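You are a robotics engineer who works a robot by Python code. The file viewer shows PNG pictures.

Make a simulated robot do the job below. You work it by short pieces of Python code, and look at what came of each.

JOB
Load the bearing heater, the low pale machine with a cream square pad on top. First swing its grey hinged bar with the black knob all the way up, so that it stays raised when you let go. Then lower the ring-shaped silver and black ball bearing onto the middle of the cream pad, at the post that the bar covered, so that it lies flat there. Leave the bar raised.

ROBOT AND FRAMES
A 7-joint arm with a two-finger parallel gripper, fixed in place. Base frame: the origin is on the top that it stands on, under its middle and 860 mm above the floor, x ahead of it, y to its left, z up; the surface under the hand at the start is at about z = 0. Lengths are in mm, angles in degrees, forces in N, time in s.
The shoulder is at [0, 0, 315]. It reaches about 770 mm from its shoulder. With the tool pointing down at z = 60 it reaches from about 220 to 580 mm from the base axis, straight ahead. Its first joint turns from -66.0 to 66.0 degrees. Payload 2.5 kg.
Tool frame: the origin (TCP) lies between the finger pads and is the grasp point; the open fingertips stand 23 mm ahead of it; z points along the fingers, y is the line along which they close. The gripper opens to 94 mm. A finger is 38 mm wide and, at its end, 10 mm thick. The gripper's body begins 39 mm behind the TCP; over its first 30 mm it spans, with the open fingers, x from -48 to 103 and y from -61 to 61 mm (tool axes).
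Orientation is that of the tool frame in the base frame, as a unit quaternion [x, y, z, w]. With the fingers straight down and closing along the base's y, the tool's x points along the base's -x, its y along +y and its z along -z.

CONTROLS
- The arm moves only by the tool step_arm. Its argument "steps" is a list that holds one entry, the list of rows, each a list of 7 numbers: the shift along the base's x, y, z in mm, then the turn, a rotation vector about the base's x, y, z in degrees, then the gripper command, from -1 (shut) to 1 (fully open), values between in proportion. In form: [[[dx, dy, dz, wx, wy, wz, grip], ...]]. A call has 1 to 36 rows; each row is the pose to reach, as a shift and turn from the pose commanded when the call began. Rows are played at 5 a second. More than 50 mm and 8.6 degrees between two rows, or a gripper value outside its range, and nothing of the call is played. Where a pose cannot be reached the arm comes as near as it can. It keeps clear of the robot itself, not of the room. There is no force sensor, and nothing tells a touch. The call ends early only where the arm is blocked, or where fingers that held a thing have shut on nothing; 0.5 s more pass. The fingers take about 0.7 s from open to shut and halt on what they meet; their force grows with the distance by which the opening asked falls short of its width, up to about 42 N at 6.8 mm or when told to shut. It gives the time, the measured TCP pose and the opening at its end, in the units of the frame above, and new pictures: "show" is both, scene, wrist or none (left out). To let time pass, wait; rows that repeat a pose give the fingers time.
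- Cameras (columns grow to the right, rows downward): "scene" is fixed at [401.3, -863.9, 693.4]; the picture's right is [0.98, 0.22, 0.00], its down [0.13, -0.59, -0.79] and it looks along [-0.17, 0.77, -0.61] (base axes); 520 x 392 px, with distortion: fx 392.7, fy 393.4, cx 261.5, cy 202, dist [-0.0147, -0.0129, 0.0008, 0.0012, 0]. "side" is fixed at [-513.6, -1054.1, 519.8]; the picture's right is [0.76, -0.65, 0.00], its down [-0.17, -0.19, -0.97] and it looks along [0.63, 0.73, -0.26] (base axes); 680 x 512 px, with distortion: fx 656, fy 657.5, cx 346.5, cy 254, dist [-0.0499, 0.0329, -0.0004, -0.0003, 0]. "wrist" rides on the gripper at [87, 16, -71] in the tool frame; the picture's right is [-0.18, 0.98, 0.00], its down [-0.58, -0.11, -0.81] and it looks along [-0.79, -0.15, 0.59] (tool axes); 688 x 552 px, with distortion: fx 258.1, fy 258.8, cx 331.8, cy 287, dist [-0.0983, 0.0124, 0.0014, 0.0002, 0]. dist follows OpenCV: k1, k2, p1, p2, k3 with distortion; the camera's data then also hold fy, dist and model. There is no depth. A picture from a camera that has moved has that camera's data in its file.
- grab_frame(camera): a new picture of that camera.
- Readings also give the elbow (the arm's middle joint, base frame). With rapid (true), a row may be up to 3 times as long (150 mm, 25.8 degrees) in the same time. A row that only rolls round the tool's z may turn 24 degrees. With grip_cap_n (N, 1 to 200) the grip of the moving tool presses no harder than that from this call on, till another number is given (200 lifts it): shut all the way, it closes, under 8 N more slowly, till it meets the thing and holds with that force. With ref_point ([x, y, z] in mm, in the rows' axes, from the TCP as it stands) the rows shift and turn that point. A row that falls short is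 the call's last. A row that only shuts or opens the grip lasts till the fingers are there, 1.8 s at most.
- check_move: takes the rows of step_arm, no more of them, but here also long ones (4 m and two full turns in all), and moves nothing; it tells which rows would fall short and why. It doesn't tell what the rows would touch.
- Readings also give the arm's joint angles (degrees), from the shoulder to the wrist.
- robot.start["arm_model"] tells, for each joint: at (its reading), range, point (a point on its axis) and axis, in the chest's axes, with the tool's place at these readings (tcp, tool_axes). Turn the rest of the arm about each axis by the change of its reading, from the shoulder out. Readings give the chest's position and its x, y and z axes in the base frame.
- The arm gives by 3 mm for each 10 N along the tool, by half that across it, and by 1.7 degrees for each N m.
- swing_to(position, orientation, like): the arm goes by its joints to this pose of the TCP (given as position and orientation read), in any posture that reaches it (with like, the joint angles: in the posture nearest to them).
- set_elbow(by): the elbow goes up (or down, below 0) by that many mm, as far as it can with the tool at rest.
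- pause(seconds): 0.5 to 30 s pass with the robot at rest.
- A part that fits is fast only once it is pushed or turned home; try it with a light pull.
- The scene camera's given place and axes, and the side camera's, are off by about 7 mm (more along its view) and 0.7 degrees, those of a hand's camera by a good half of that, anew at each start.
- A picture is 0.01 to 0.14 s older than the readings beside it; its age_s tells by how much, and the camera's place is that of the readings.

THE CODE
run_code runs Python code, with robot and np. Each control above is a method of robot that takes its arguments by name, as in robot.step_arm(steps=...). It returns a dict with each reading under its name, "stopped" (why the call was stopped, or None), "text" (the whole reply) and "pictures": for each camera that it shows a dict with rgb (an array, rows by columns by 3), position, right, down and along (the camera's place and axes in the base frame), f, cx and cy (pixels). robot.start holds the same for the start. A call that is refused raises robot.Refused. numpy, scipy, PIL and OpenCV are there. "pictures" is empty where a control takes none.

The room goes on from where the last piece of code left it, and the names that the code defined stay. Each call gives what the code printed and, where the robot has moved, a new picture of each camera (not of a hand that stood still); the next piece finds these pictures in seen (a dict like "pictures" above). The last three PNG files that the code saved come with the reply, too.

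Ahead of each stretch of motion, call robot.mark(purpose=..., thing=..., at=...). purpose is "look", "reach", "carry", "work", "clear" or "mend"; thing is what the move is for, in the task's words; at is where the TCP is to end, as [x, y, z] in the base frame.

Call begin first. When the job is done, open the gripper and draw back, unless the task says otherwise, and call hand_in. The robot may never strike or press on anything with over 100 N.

Request:
begin()

```text
The code runs in /workdir/runs/start0.
time: 0.0
position: [392.2, -68.0, 435.9]
orientation: [0.0, 1.0, 0.0, 0.0]
width: 94.0
joint angles: [9.2, 13.5, -0.8, 80.3, 0.2, 86.3, -10.0]
elbow: [94.9, -17.6, 599.8]
chest position: [0.7, -1.3, 315.6]
chest axes: [[1.0, 0.0004, 0.0], [-0.0004, 1.0, 0.0], [0.0, 0.0, 1.0]]
at 0 s; pictures: scene, wrist, side
```

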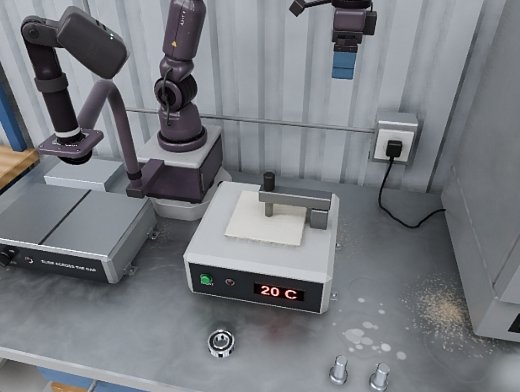

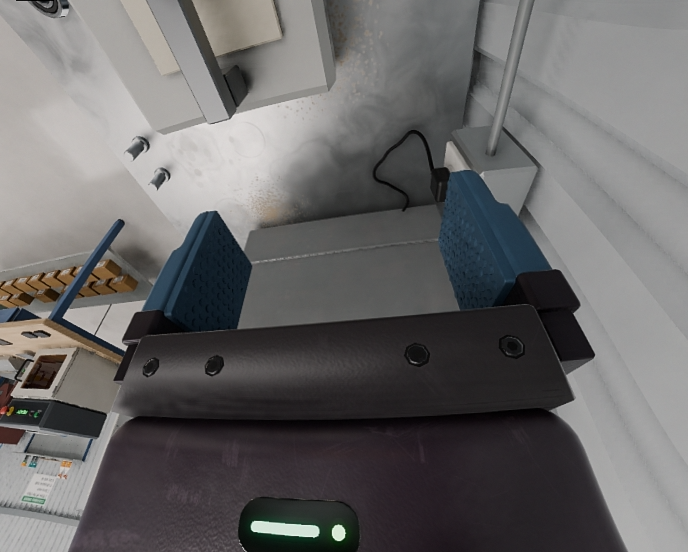

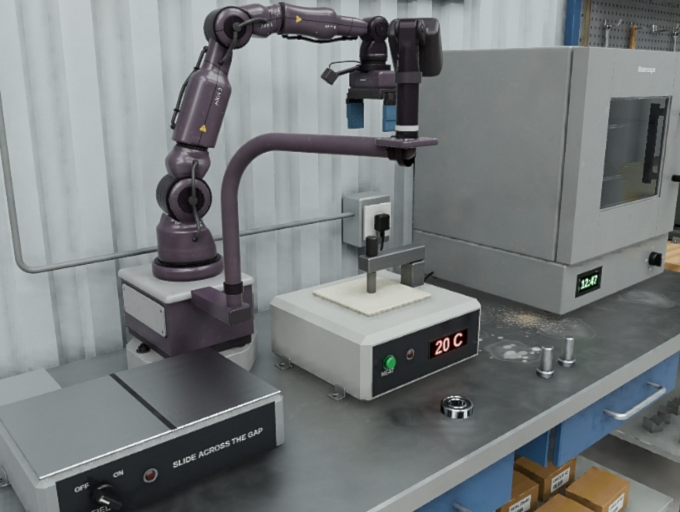

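```python
import numpy as np, cv2
from PIL import Image
print(robot.start.keys())
for k,v in robot.start.items():
    if k not in('pictures',): print(k, v)
P=robot.start['pictures']
for n,p in P.items():
    print(n,{k:v for k,v in p.items() if k!='rgb'})
def crop(p,box,s,name):
    im=Image.fromarray(p['rgb'] if isinstance(p,dict) else p).crop(box)
    im=im.resize((im.width*s,im.height*s),Image.BICUBIC); im.save(name)
crop(P['scene'],(170,150,370,380),5,'a.png')
crop(P['side'],(260,190,520,440),4,'b.png')
crop(P['wrist'],(0,0,360,220),3,'c.png')
```

```text
dict_keys(['stopped', 'text', 'time', 'position', 'orientation', 'width', 'joint angles', 'elbow', 'chest position', 'chest axes', 'pictures', 'arm_model'])
stopped None
text time: 0.0
position: [392.2, -68.0, 435.9]
orientation: [0.0, 1.0, 0.0, 0.0]
width: 94.0
joint angles: [9.2, 13.5, -0.8, 80.3, 0.2, 86.3, -10.0]
elbow: [94.9, -17.6, 599.8]
chest position: [0.7, -1.3, 315.6]
chest axes: [[1.0, 0.0004, 0.0], [-0.0004, 1.0, 0.0], [0.0, 0.0, 1.0]]
time 0.0
position [392.2, -68.0, 435.9]
orientation [0.0, 1.0, 0.0, 0.0]
width 94.0
joint angles [9.2, 13.5, -0.8, 80.3, 0.2, 86.3, -10.0]
elbow [94.9, -17.6, 599.8]
chest position [0.7, -1.3, 315.6]
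chest axes [[1.0, 0.0004, 0.0], [-0.0004, 1.0, 0.0], [0.0, 0.0, 1.0]]
arm_model {'at': [9.2, 13.46, -0.84, 80.29, 0.19, 86.25, -10.05], 'range': [[-64.0, 64.0], [-84.0, 118.0], [-147.0, 147.0], [2.0, 147.0], [-164.0, 164.0], [-115.0, 115.0], [-172.0, 172.0]], 'point': [[0.0, 0.0, -115.0], [0.0, 0.0, 0.0], [20.7, -3.4, 87.5], [95.1, -15.8, 285.4], [191.2, -32.7, 306.4], [391.7, -68.2, 293.1], [391.7, -68.2, 229.1]], 'axis': [[0.0, 0.0, -1.0], [0.16, 0.9871, 0.0], [0.2297, -0.0372, 0.9725], [0.1739, 0.9847, -0.0034], [0.9826, -0.1738, -0.0653], [0.1742, 0.9847, -0.0001], [0.0001, -0.0001, -1.0]], 'slides': [False, False, False, False, False, False, False], 'tcp': [391.7, -68.2, 122.1], 'tool_axes': [[-1.0, -0.0003, -0.0001], [-0.0003, 1.0, -0.0001], [0.0001, -0.0001, -1.0]]}
scene {'position': array([ 401.3, -863.9,  693.4]), 'right': array([0.9761, 0.2173, 0.    ]), 'down': array([ 0.1323, -0.5942, -0.7933]), 'along': array([-0.1724,  0.7744, -0.6088]), 'f': 392.7, 'cx': 261.5, 'cy': 202.0, 'fy': 393.4, 'dist': array([-0.0147, -0.0129,  0.0008,  0.0012,  0.    ]), 'model': 'radial', 'age_s': 0.068}
wrist {'position': array([304.7, -52.4, 508.5]), 'right': array([ 0.1831,  0.9831, -0.0017]), 'down': array([ 0.5826, -0.1072,  0.8056]), 'along': array([ 0.7919, -0.1484, -0.5924]), 'f': 258.1, 'cx': 331.8, 'cy': 287.0, 'fy': 258.8, 'dist': array([-0.0983,  0.0124,  0.0014,  0.0002,  0.    ]), 'model': 'radial', 'age_s': 0.098}
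side {'position': array([ -513.6, -1054.1,   519.8]), 'right': array([ 0.756 , -0.6546,  0.    ]), 'down': array([-0.1675, -0.1935, -0.9667]), 'along': array([ 0.6328,  0.7308, -0.2559]), 'f': 656.0, 'cx': 346.5, 'cy': 254.0, 'fy': 657.5, 'dist': array([-0.0499,  0.0329, -0.0004, -0.0003,  0.    ]), 'model': 'radial', 'age_s': 0.071}
at 0 s; pictures: a.png, b.png, c.png
```

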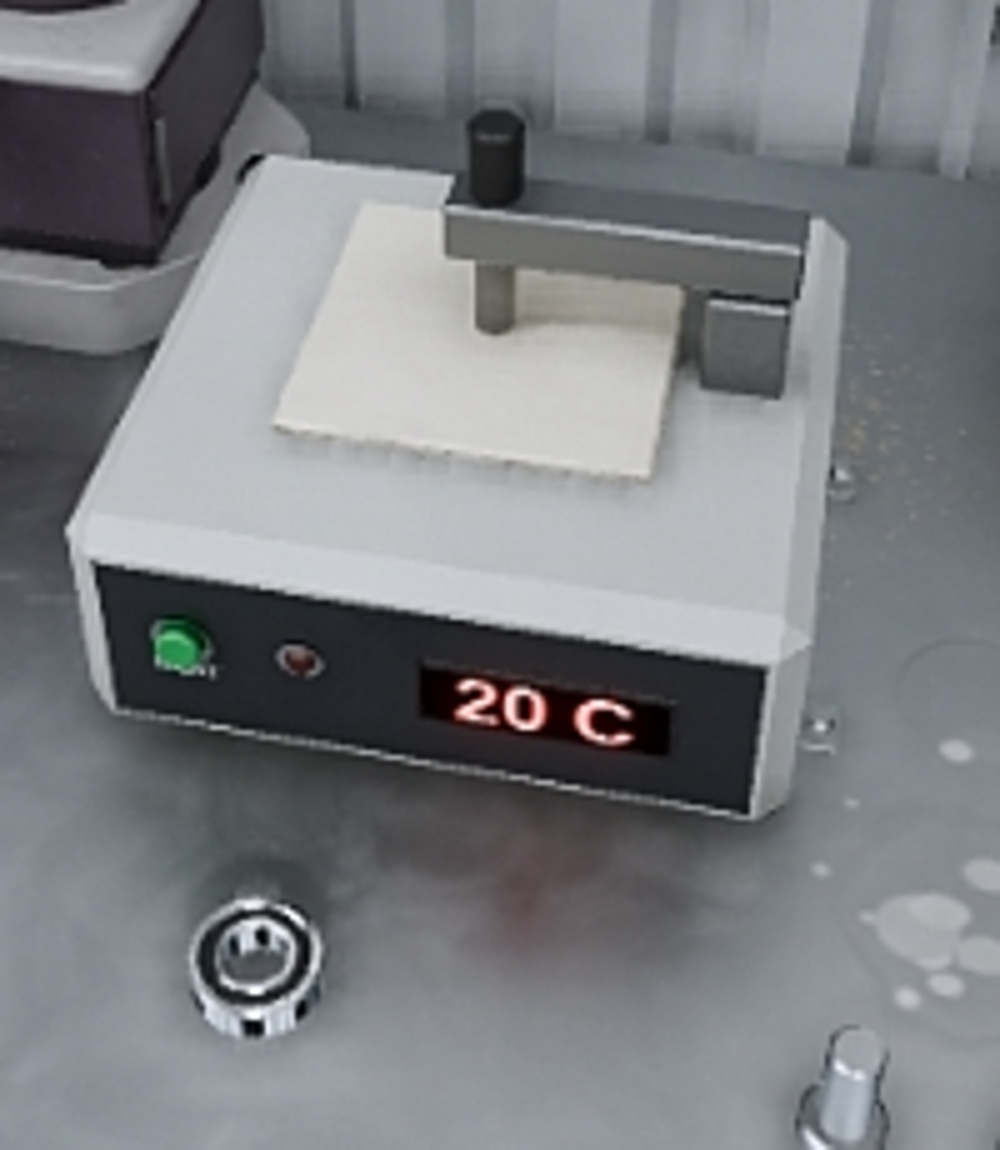

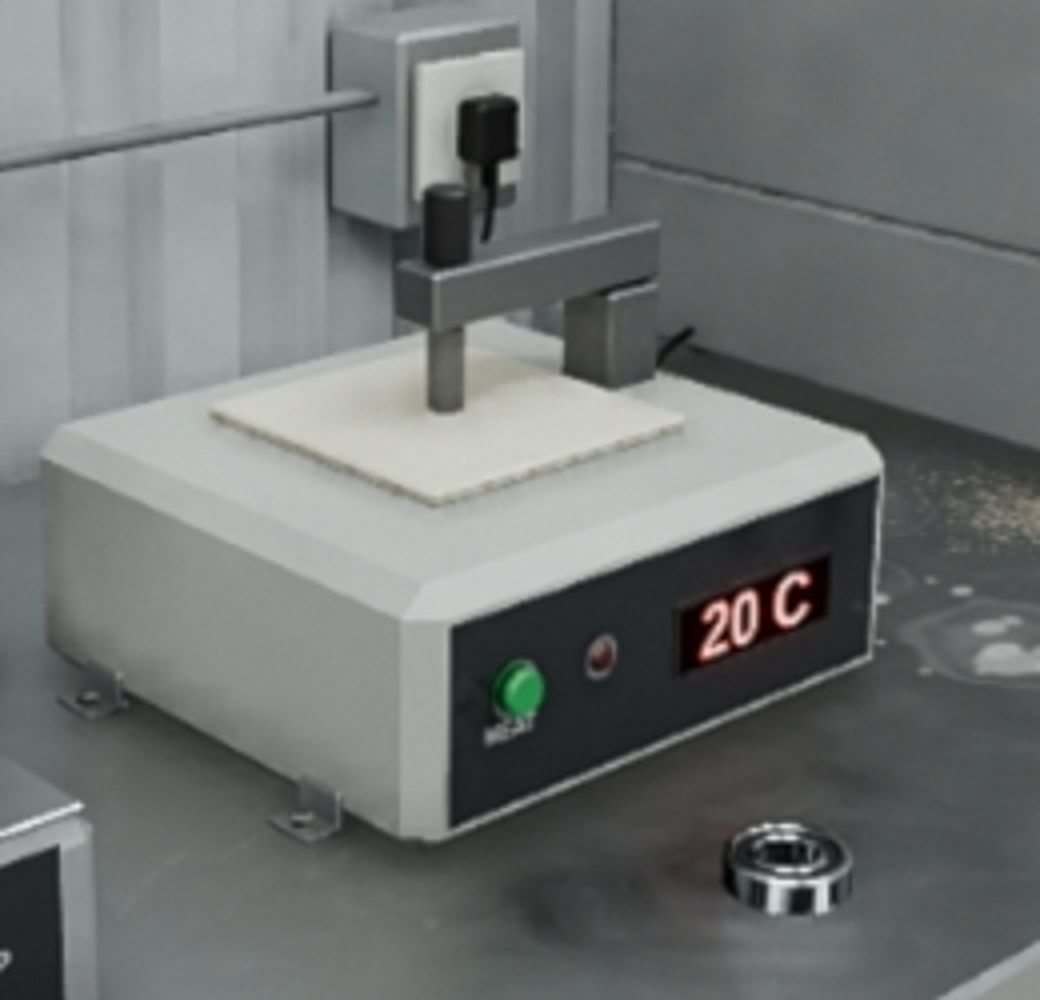

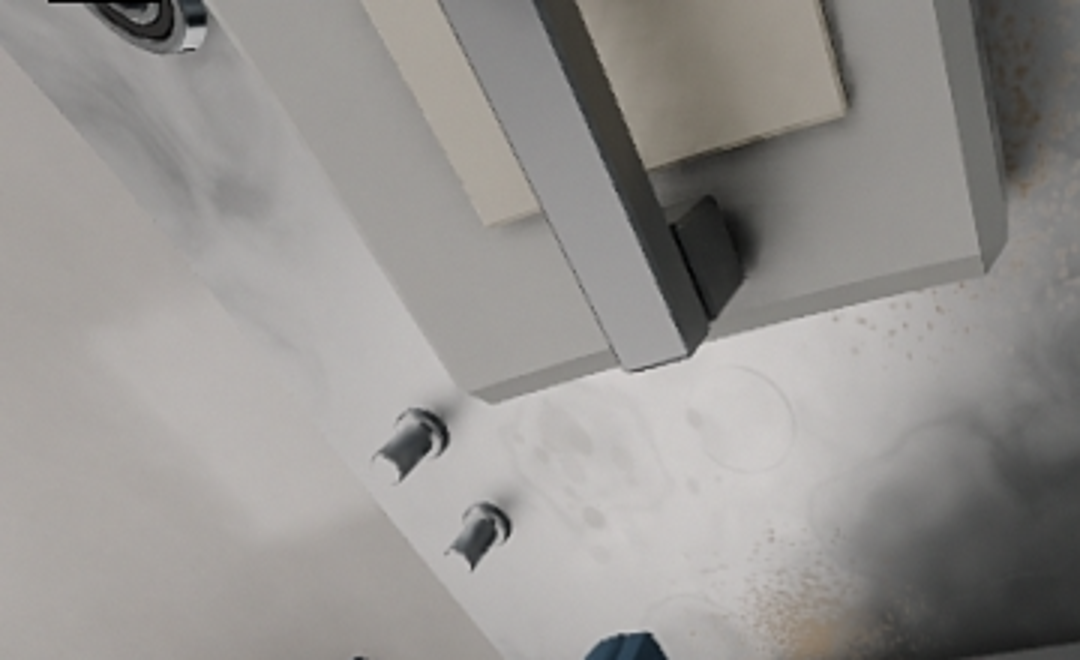

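```python
from scipy.spatial.transform import Rotation as Rot
from PIL import ImageDraw
def K(p): return np.array([[p['f'],0,p['cx']],[0,p['fy'],p['cy']],[0,0,1.]])
def Rc(p): return np.array([p['right'],p['down'],p['along']])
def ray(p,uv):
    x=cv2.undistortPointsIter(np.array([[uv]],float),K(p),np.array(p['dist'],float),None,None,(3,100,1e-9))[0,0]
    d=Rc(p).T@np.array([x[0],x[1],1.]); return np.array(p['position'],float),d/np.linalg.norm(d)
def proj(p,X):
    X=np.atleast_2d(np.array(X,float)); c=(X-p['position'])@Rc(p).T
    uv,_=cv2.projectPoints(c,np.zeros(3),np.zeros(3),K(p),np.array(p['dist'],float)); return uv[:,0]
def tri(obs):
    A=np.zeros((3,3));b=np.zeros(3);rs=[ray(p,uv) for p,uv in obs]
    for o,d in rs:
        M=np.eye(3)-np.outer(d,d);A+=M;b+=M@o
    X=np.linalg.solve(A,b)
    return X.round(1),[round(float(np.linalg.norm(np.cross(X-o,d))),1) for o,d in rs]
def onz(p,uv,z):
    o,d=ray(p,uv); return (o+d*(z-o[2])/d[2]).round(1)
def gcrop(p,box,s,name,step=10,pts=None,gamma=1.0):
    a=p['rgb'] if isinstance(p,dict) else p
    if gamma!=1: a=(255*(a/255.)**gamma).astype(np.uint8)
    im=Image.fromarray(a).crop(box)
    im=im.resize((im.width*s,im.height*s),Image.BICUBIC); d=ImageDraw.Draw(im)
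    if step:
      for u in range((box[0]//step+1)*step,box[2],step):
        x=(u-box[0]+.5)*s; d.line([(x,0),(x,8)],fill=(255,255,0)); d.text((x+2,8),str(u),fill=(255,255,0))
        for v in range((box[1]//step+1)*step,box[3],step):
            y=(v-box[1]+.5)*s; d.ellipse([x-1,y-1,x+1,y+1],fill=(0,255,255))
      for v in range((box[1]//step+1)*step,box[3],step):
        y=(v-box[1]+.5)*s; d.line([(0,y),(8,y)],fill=(255,255,0)); d.text((10,y-5),str(v),fill=(255,255,0))
    if pts is not None:
        for u,v in pts:
            x=(u-box[0]+.5)*s;y=(v-box[1]+.5)*s; d.ellipse([x-1.5,y-1.5,x+1.5,y+1.5],fill=(255,0,0))
    im.save(name)
def avg(cam,n=8):
    fs=[robot.grab_frame(camera=cam) for i in range(n)]
    ps=[f['pictures'][cam] for f in fs]
    p=dict(ps[0]); p['rgb']=np.mean([q['rgb'].astype(float) for q in ps],0).round().astype(np.uint8); return p
S0=avg('scene');D0=avg('side');W0=avg('wrist')
gcrop(S0,(240,160,350,255),10,'a.png')
gcrop(D0,(340,225,445,320),10,'b.png')
gcrop(S0,(195,320,250,370),16,'c.png')
```

```text
at 0 s; pictures: a.png, b.png, c.png
```

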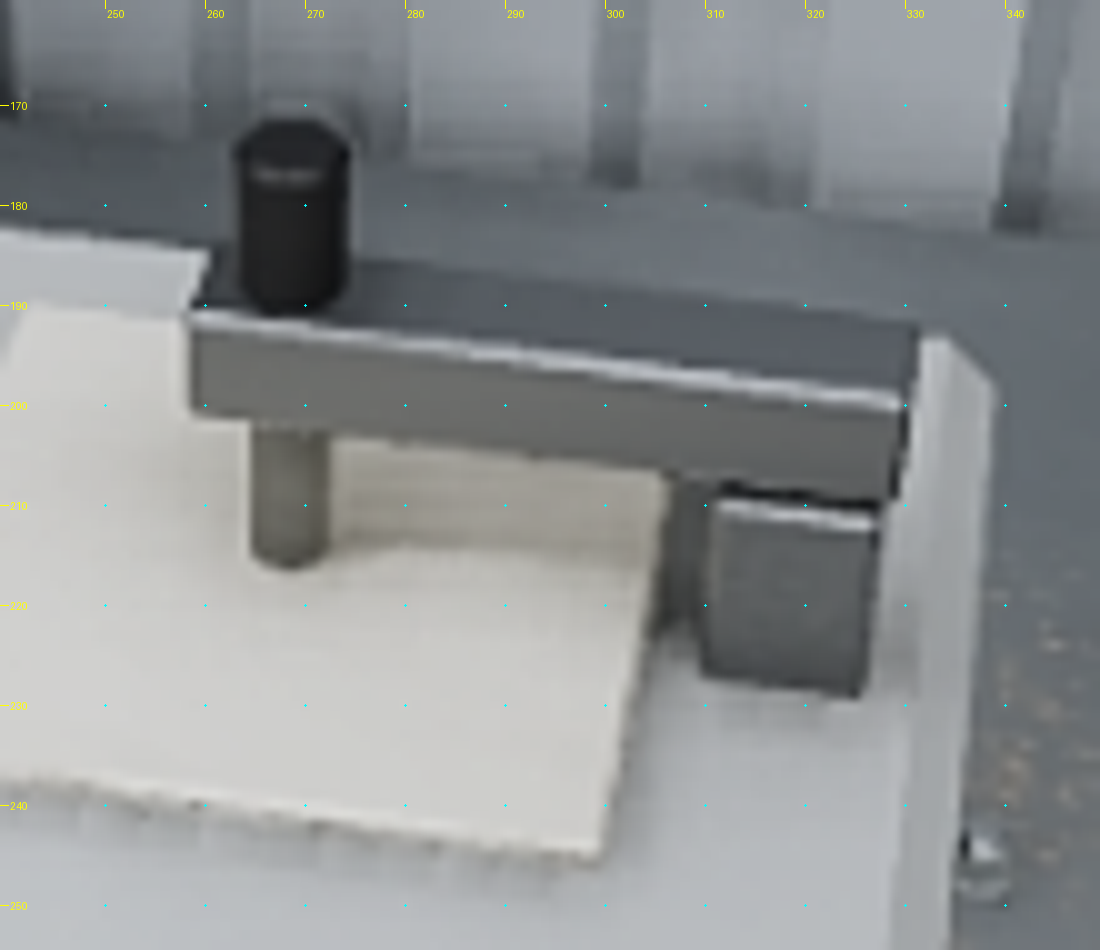

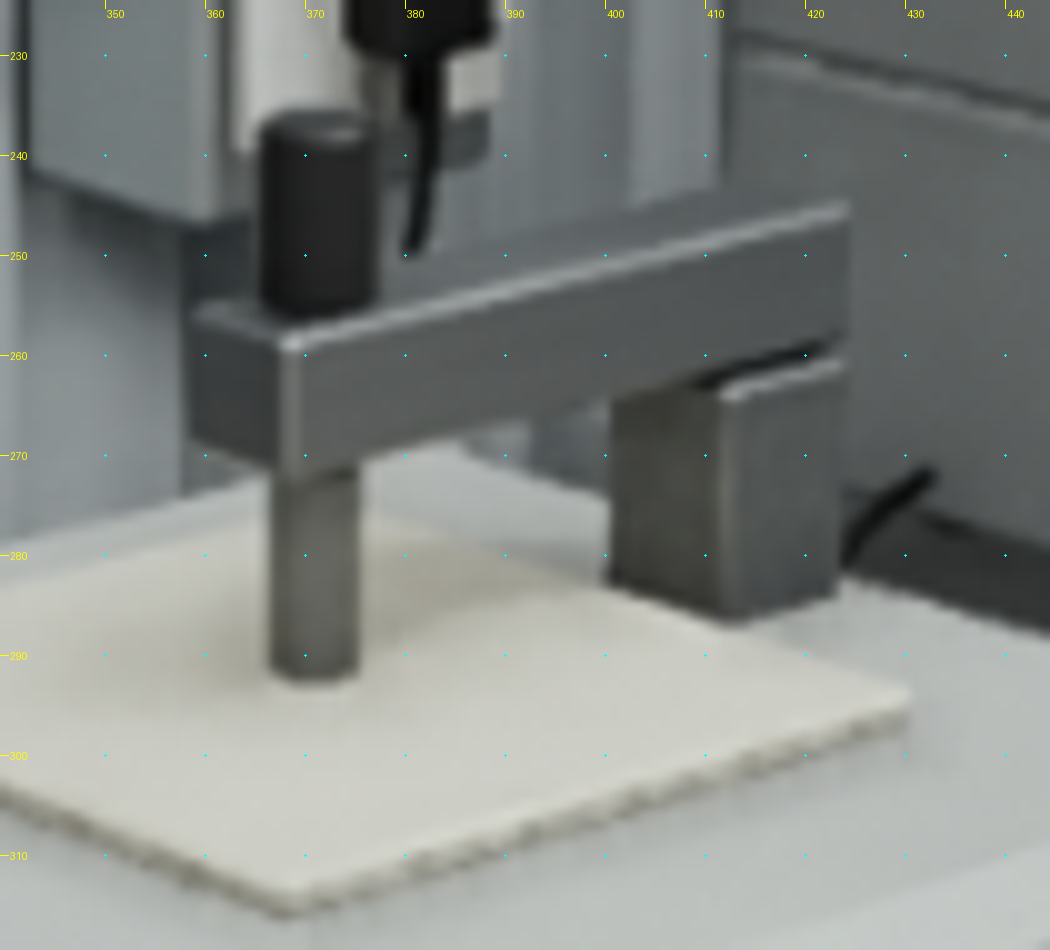

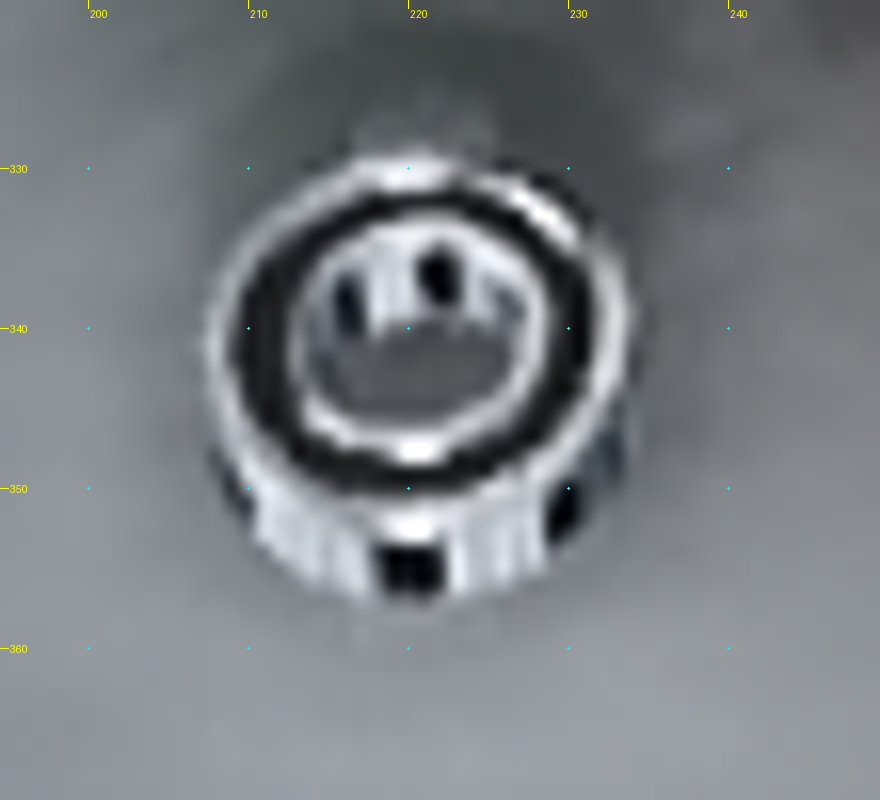

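```python
gcrop(D0,(430,385,485,430),16,'a.png')
gcrop(W0,(110,0,350,200),5,'b.png')
gcrop(D0,(260,255,500,415),5,'c.png')
```

```text
at 0 s; pictures: a.png, b.png, c.png
```

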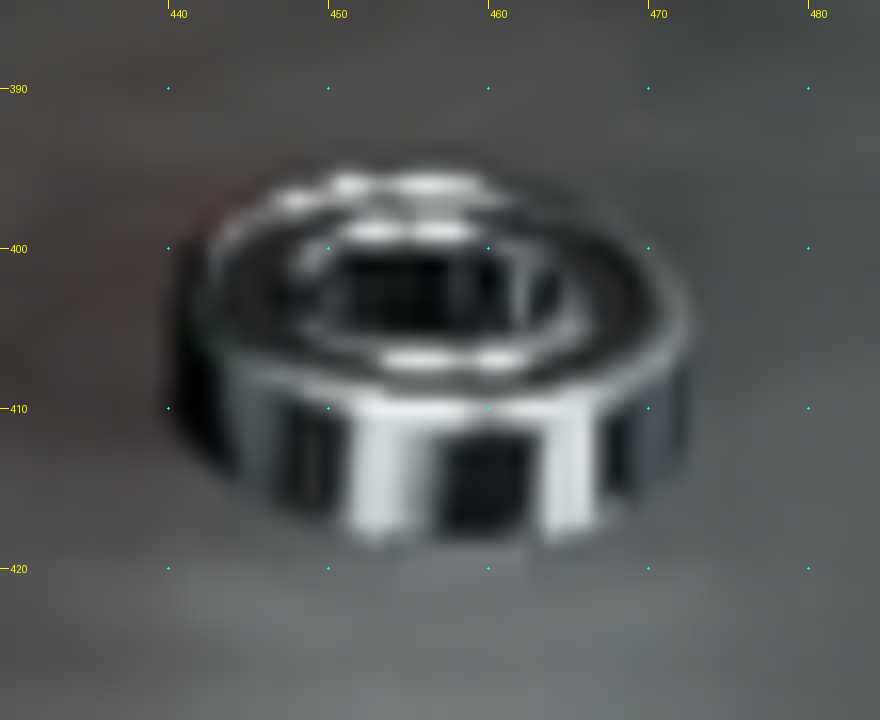

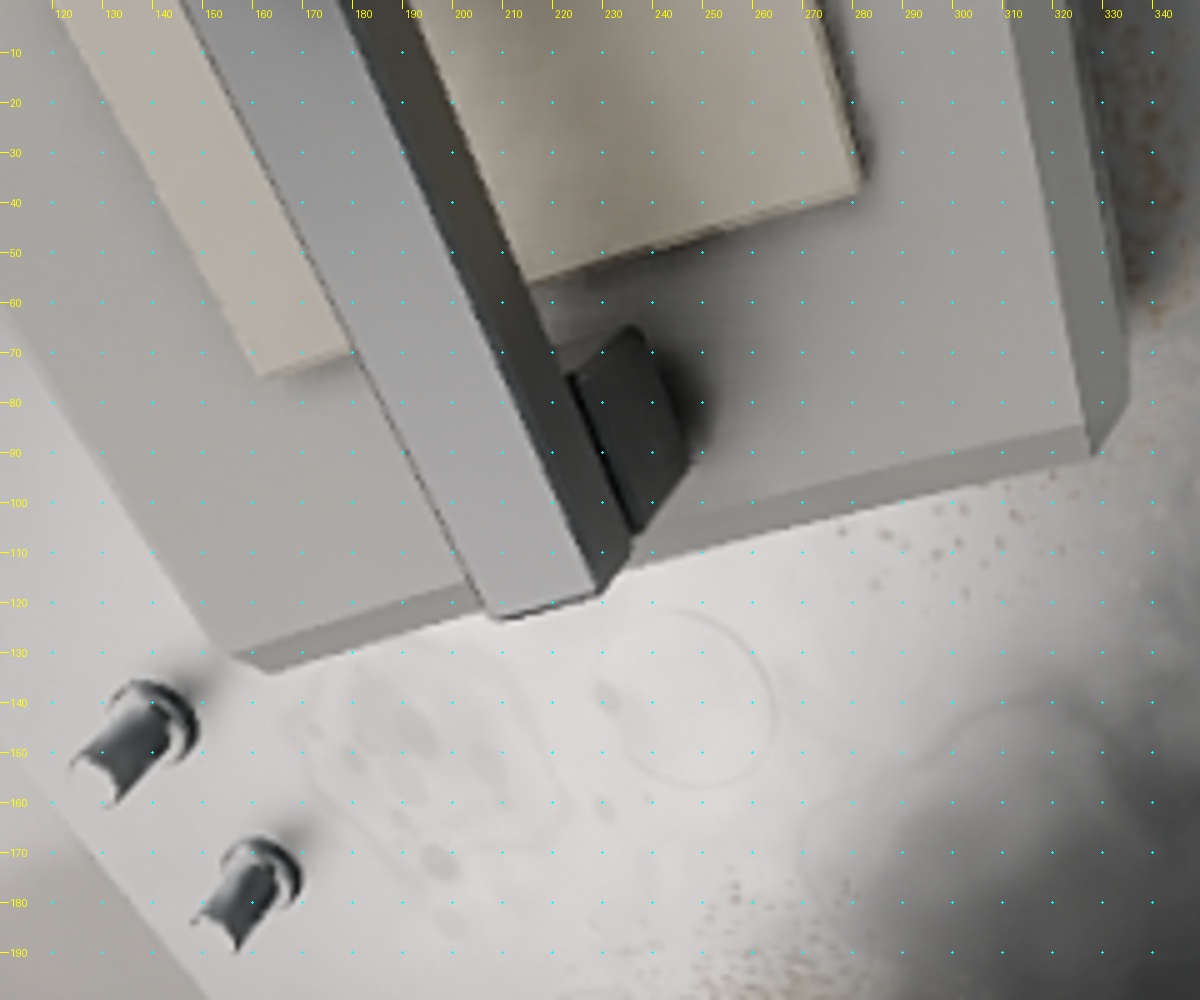

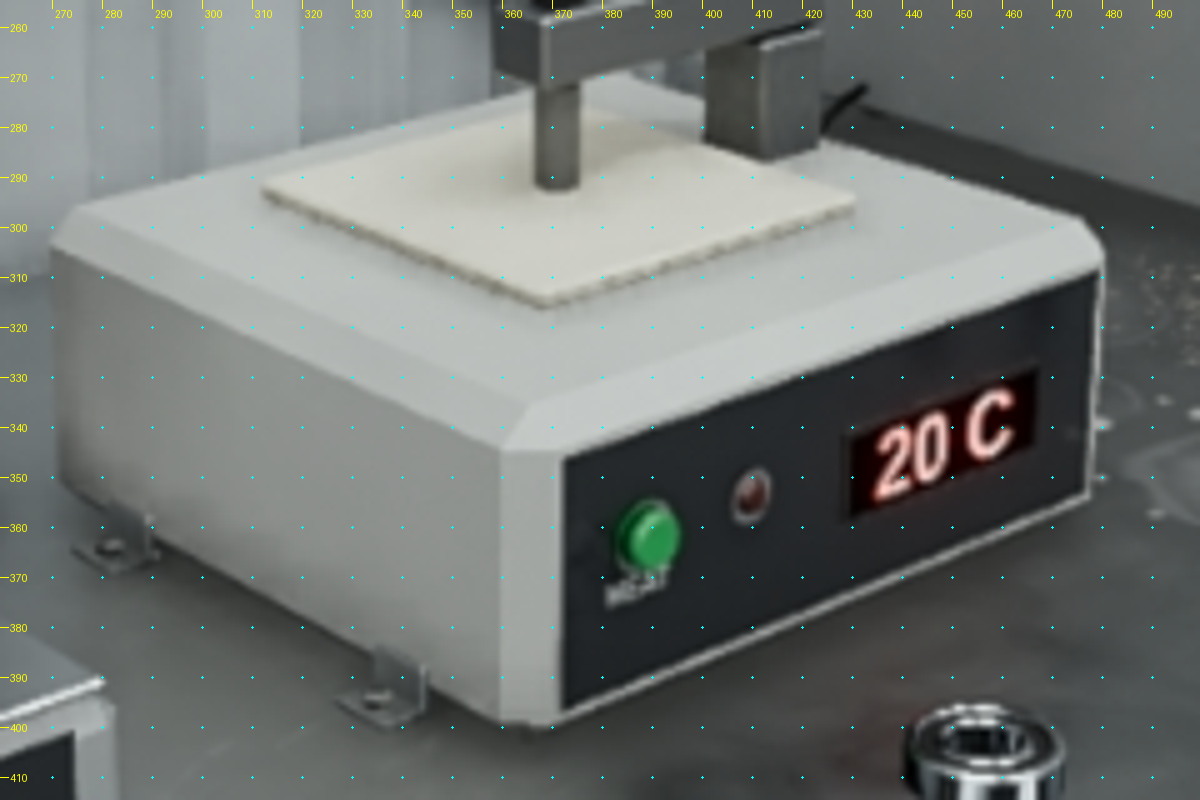

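```python
gcrop(S0,(280,0,390,100),10,'a.png',gamma=.7)
gcrop(D0,(310,40,430,150),9,'b.png',gamma=.7)
gcrop(S0,(175,170,405,392),5,'c.png')
```

```text
at 0 s; pictures: a.png, b.png, c.png
```

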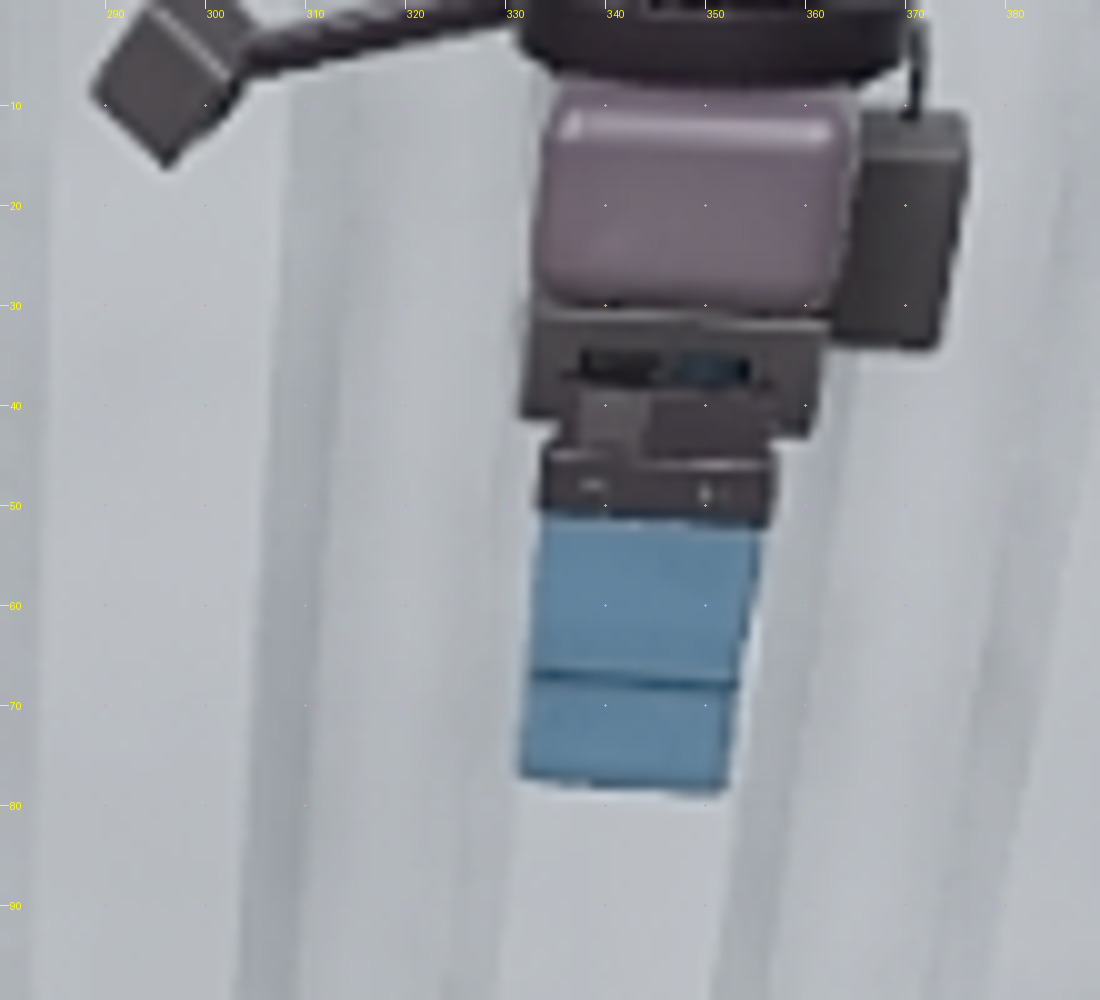

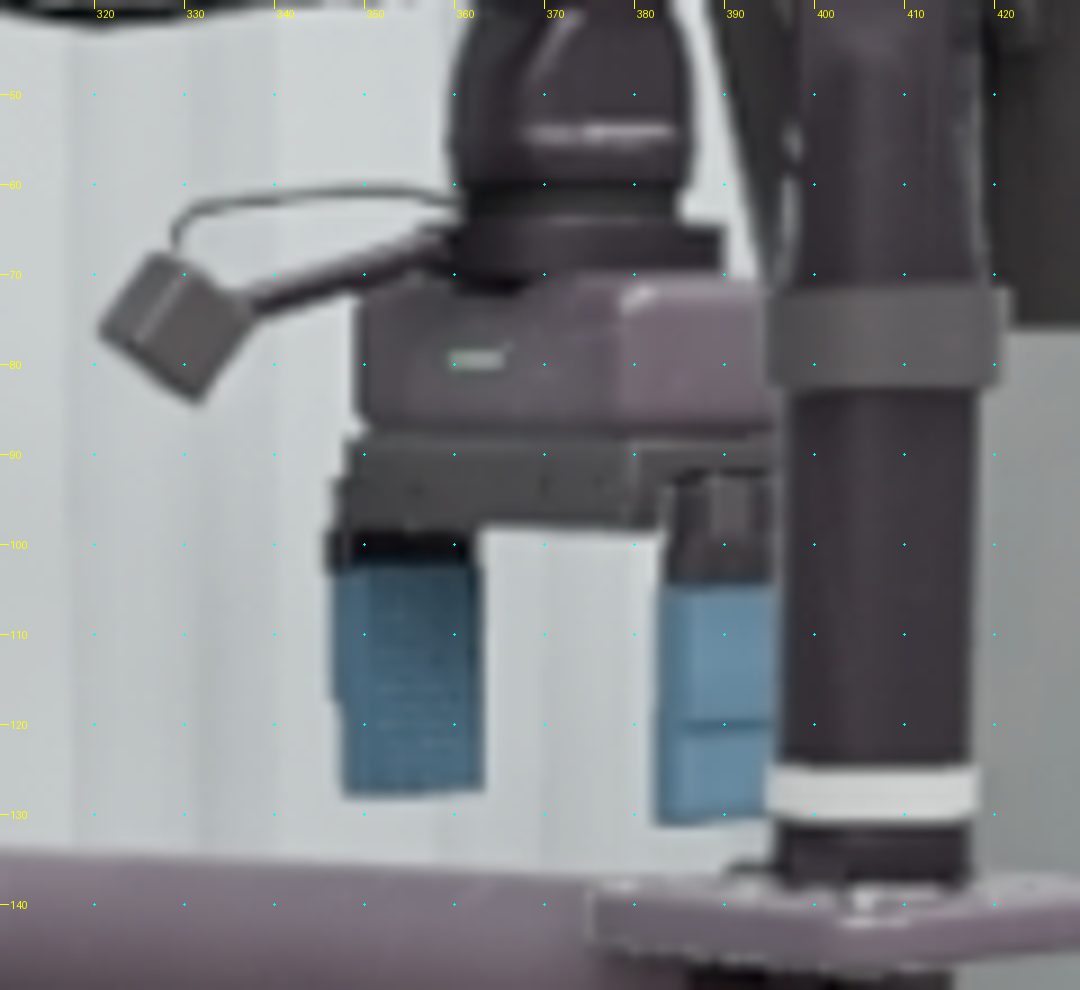

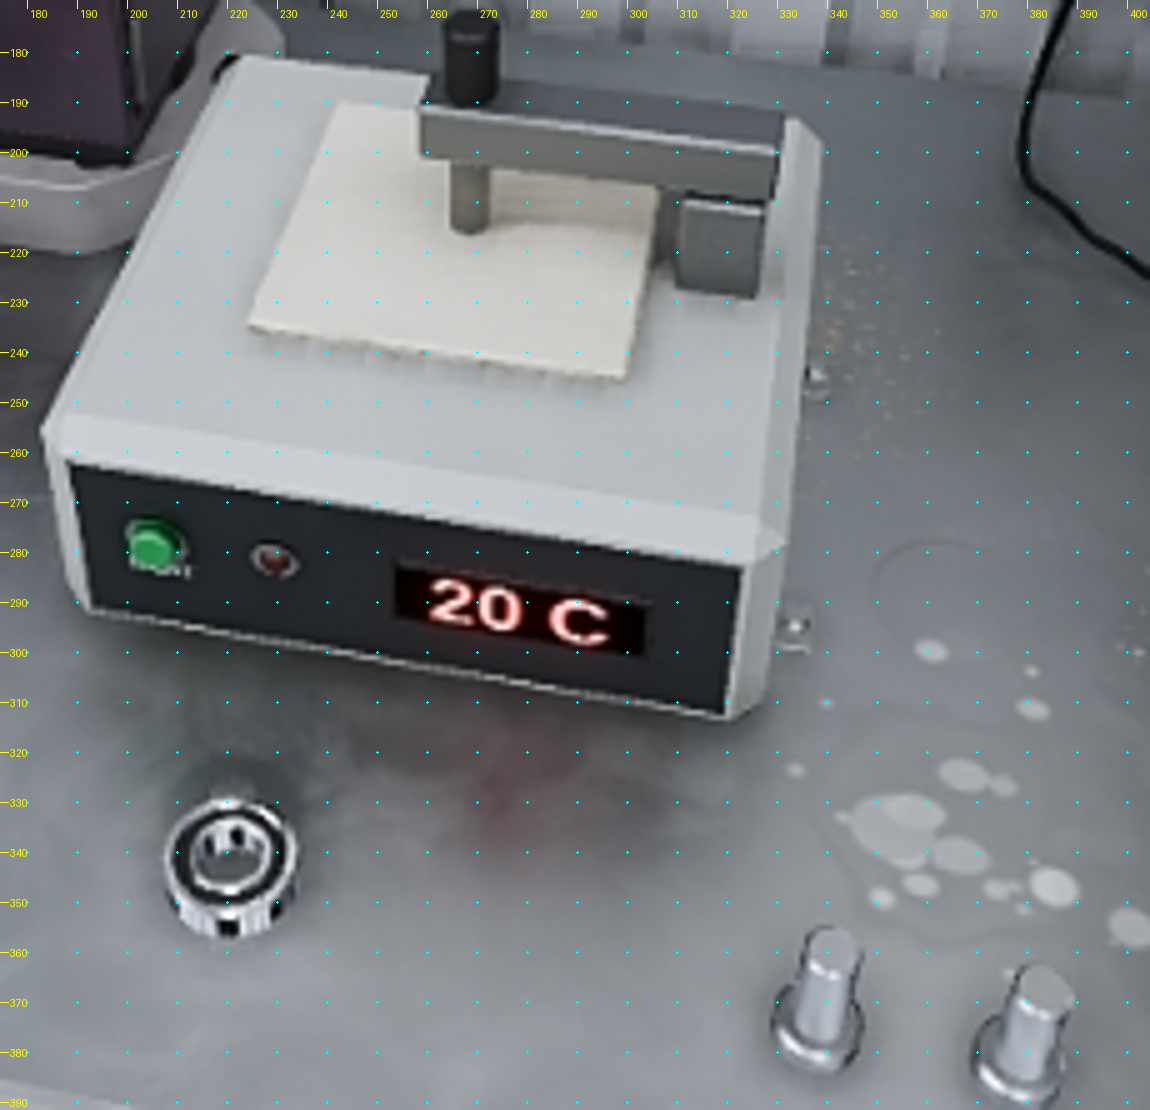

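```python
F={
'knobtop':{'S':(268.7,174.6),'D':(371.3,236.9)},
'postbase':{'S':(268.4,213.8),'D':(370.9,291.5)},
'bar_fl_top':{'S':(258.4,190.9),'D':(368.4,258.7)},
'bar_fl_bot':{'S':(258.6,200.6),'D':(368.4,272.6)},
'bar_fr_top':{'S':(330,199.6),'D':(424.4,245.2),'W':(207.8,123.8)},
'bar_br_top':{'S':(331.4,192.3),'W':(229.3,118.5)},
'blk_fl_top':{'S':(311,209.9),'D':(412,264)},
'blk_fr_top':{'S':(327.2,211.8),'D':(424,260.9)},
'blk_fl_bot':{'S':(309.7,227.2),'D':(412,287.3)},
'blk_fr_bot':{'S':(325.5,229.2),'D':(423.3,284)},
'pad_fl':{'S':(224.2,234.3),'D':(368,314)},
'pad_fr':{'S':(299.5,244.5),'D':(430.6,293.6),'W':(161.3,75)},
'pad_bl':{'S':(242.3,189.8),'D':(311.8,292)},
'bearing':{'S':(220.5,340.8),'D':(456.7,403)},
'panel_tl':{'S':(188,261.6),'D':(372.2,346.2)},
'panel_bl':{'S':(192.8,291),'D':(371.8,396.5)},
'panel_tr':{'S':(323,283),'D':(479,308.5)},
'panel_br':{'S':(319.6,312.4),'D':(477,353.3)},
'lamp':{'S':(229.3,281.6),'D':(409.8,353.5)},
}
C={'S':S0,'D':D0,'W':W0}
for k,v in F.items(): print(k,*tri([(C[c],uv) for c,uv in v.items()]))
print('fingers')
for y in(-47-10,-47,47,57):
    X=[[392.2+dx,-68+y,435.9-23] for dx in(-19,19)]
    print(y,proj(S0,X).round(1).tolist(),proj(D0,X).round(1).tolist())
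print('mast')
print(tri([(S0,(68,131)),(D0,(406.5,127))]))
print(tri([(S0,(134,178)),(D0,(233,287))]))
print(tri([(S0,(105,86)),(D0,(245,152))]))
print(tri([(S0,(100,45)),(D0,(430,47))]))
gcrop(S0,(0,0,260,230),4,'a.png',step=20,gamma=.7)
gcrop(D0,(100,0,460,380),3,'b.png',step=20,gamma=.7)
```

```text
knobtop [ 271.7 -212.8  250. ] [3.2, 3.2]
postbase [ 272.1 -212.2  146.8] [3.5, 3.5]
bar_fl_top [ 253.1 -225.6  215.3] [3.3, 3.3]
bar_fl_bot [ 253.4 -225.3  189.7] [3.5, 3.5]
bar_fr_top [ 396.8 -215.   208.7] [4.1, 12.1, 13.5]
bar_br_top [ 393.1 -181.1  205.3] [6.8, 6.8]
blk_fl_top [ 364.4 -227.1  185.5] [3.5, 3.5]
blk_fr_top [ 397.6 -227.1  185.8] [3.8, 3.8]
blk_fl_bot [ 365.3 -227.8  139.1] [3.5, 3.5]
blk_fr_bot [ 398.7 -226.3  138.5] [3.5, 3.5]
pad_fl [ 194.3 -289.9  141.8] [2.1, 2.1]
pad_fr [ 347.4 -279.4  136.4] [3.2, 11.9, 13.7]
pad_bl [ 193.1 -136.3  144.8] [4.3, 4.3]
bearing [ 231.1 -459.5   29.2] [0.3, 0.3]
panel_tl [ 138.8 -360.4  120.7] [1.5, 1.5]
panel_bl [ 139.3 -361.2   33.8] [0.6, 0.6]
panel_tr [ 407.6 -357.2  119.8] [2.3, 2.3]
panel_br [ 409.2 -357.2   31.2] [2.3, 2.3]
lamp [ 223.2 -361.9   84.6] [1.2, 1.2]
fingers
-57 [[331.3, 86.4], [351.5, 88.1]] [[378.7, 137.5], [392.6, 136.4]]
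-47 [[331.7, 84.5], [351.8, 86.1]] [[375.1, 137.1], [389.1, 136.1]]
47 [[335.2, 68.4], [353.5, 69.8]] [[343.6, 134.2], [357.5, 133.3]]
57 [[335.5, 66.9], [353.6, 68.3]] [[340.5, 133.9], [354.3, 133.0]]
mast
(array([  71.5, -488.9,  466.6]), [1.8, 1.8])
(array([ -25.3, -230.4,  216.7]), [2.4, 2.4])
(array([ -18.5, -262.6,  428. ]), [5.2, 5.2])
(array([ 131.7, -468.6,  565.2]), [4.2, 4.2])
at 0 s; pictures: a.png, b.png
```

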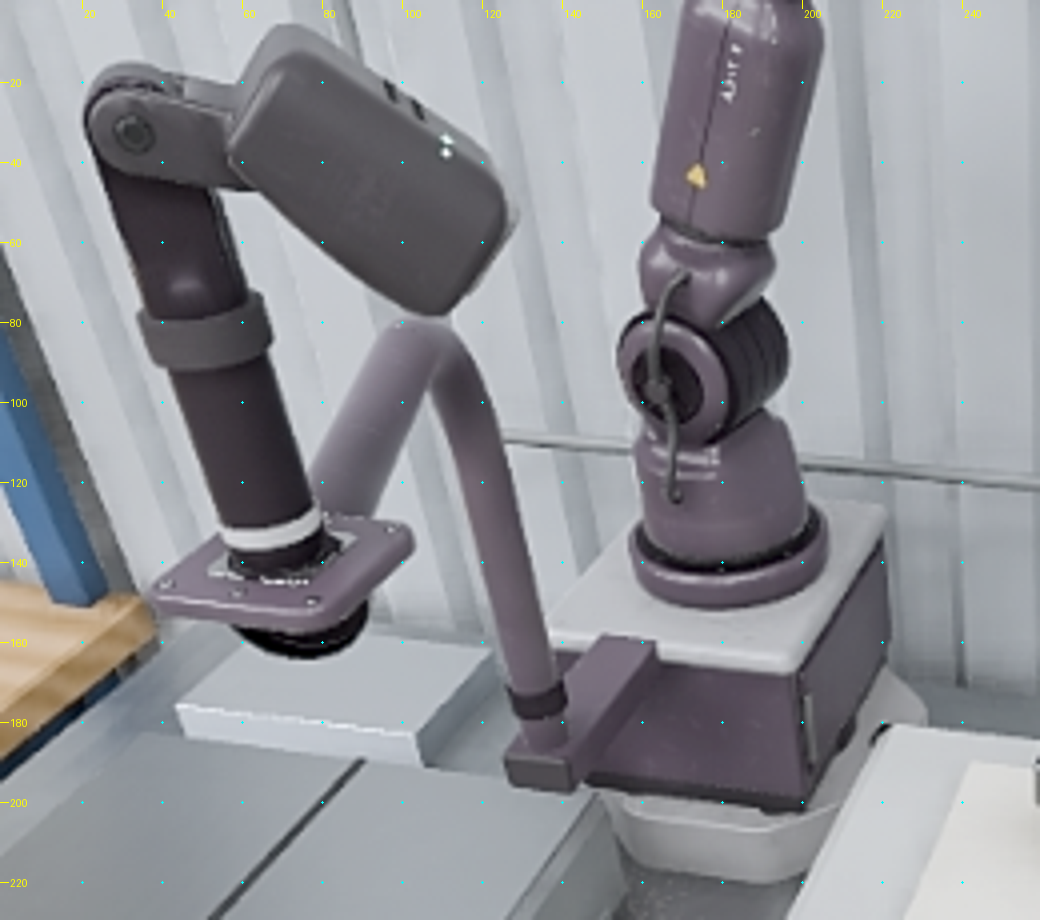

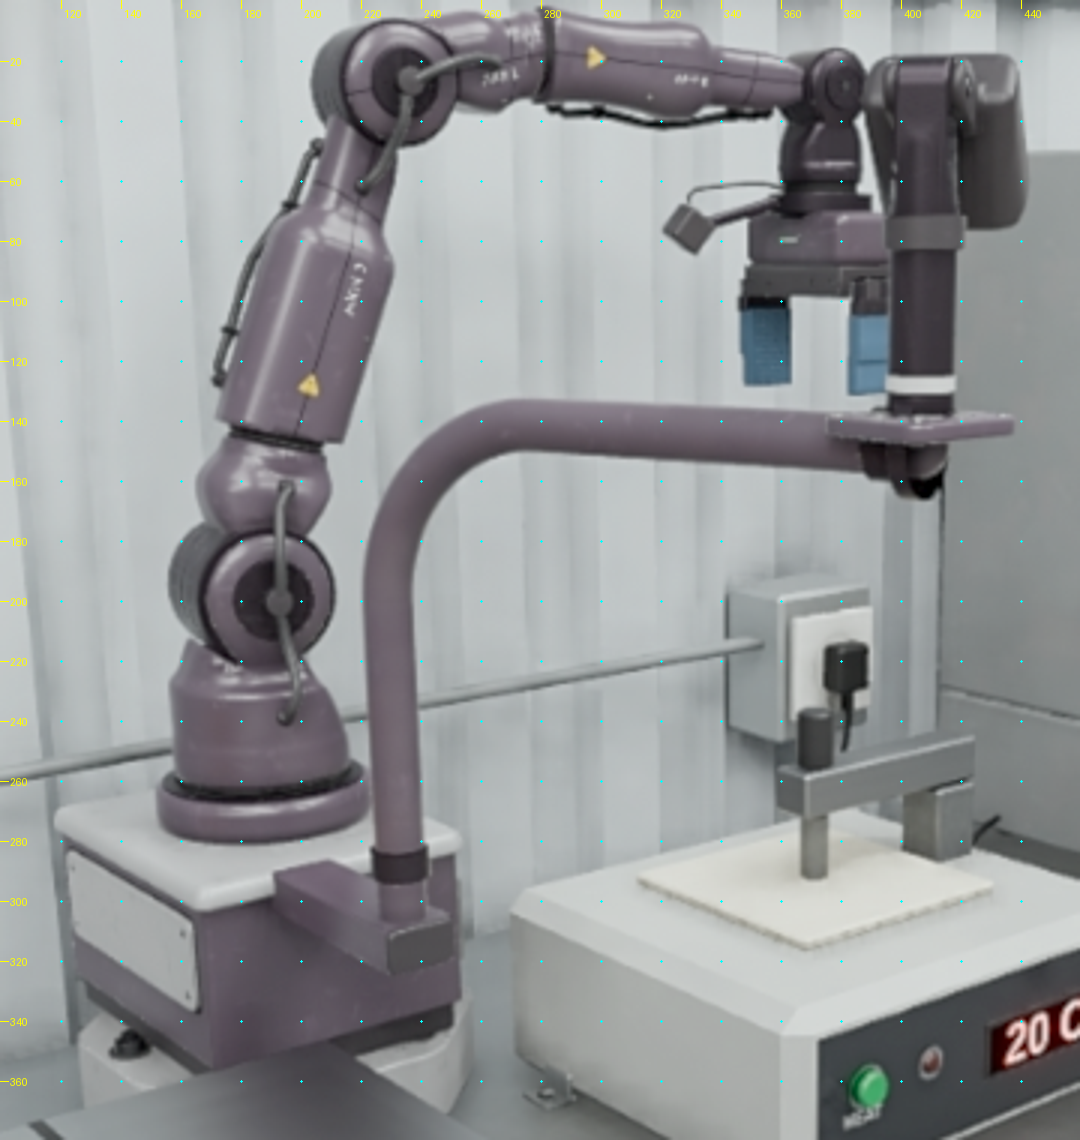

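```python
gcrop(W0,(120,195,280,345),6,'a.png',gamma=.6)
gcrop(W0,(420,155,600,335),6,'b.png',gamma=.6)
gcrop(D0,(470,310,600,400),8,'c.png',gamma=.8)
print(onz(W0,(197.5,172),0),onz(S0,(385,347),0))
for y in(-57,-47,47,57):
    X=[[392.2+dx,-68+y,435.9-23] for dx in(-19,19)]
    print(y,proj(W0,X).round(1).tolist())
```

```text
[ 524.7 -386.5    0. ] [ 542.8 -384.6    0. ]
-57 [[210.9, 226.5], [244.9, 274.9]]
-47 [[229.3, 223.1], [260.5, 272.9]]
47 [[434.5, 191.5], [426.0, 252.8]]
57 [[458.2, 188.6], [444.9, 250.6]]
at 0 s; pictures: a.png, b.png, c.png
```

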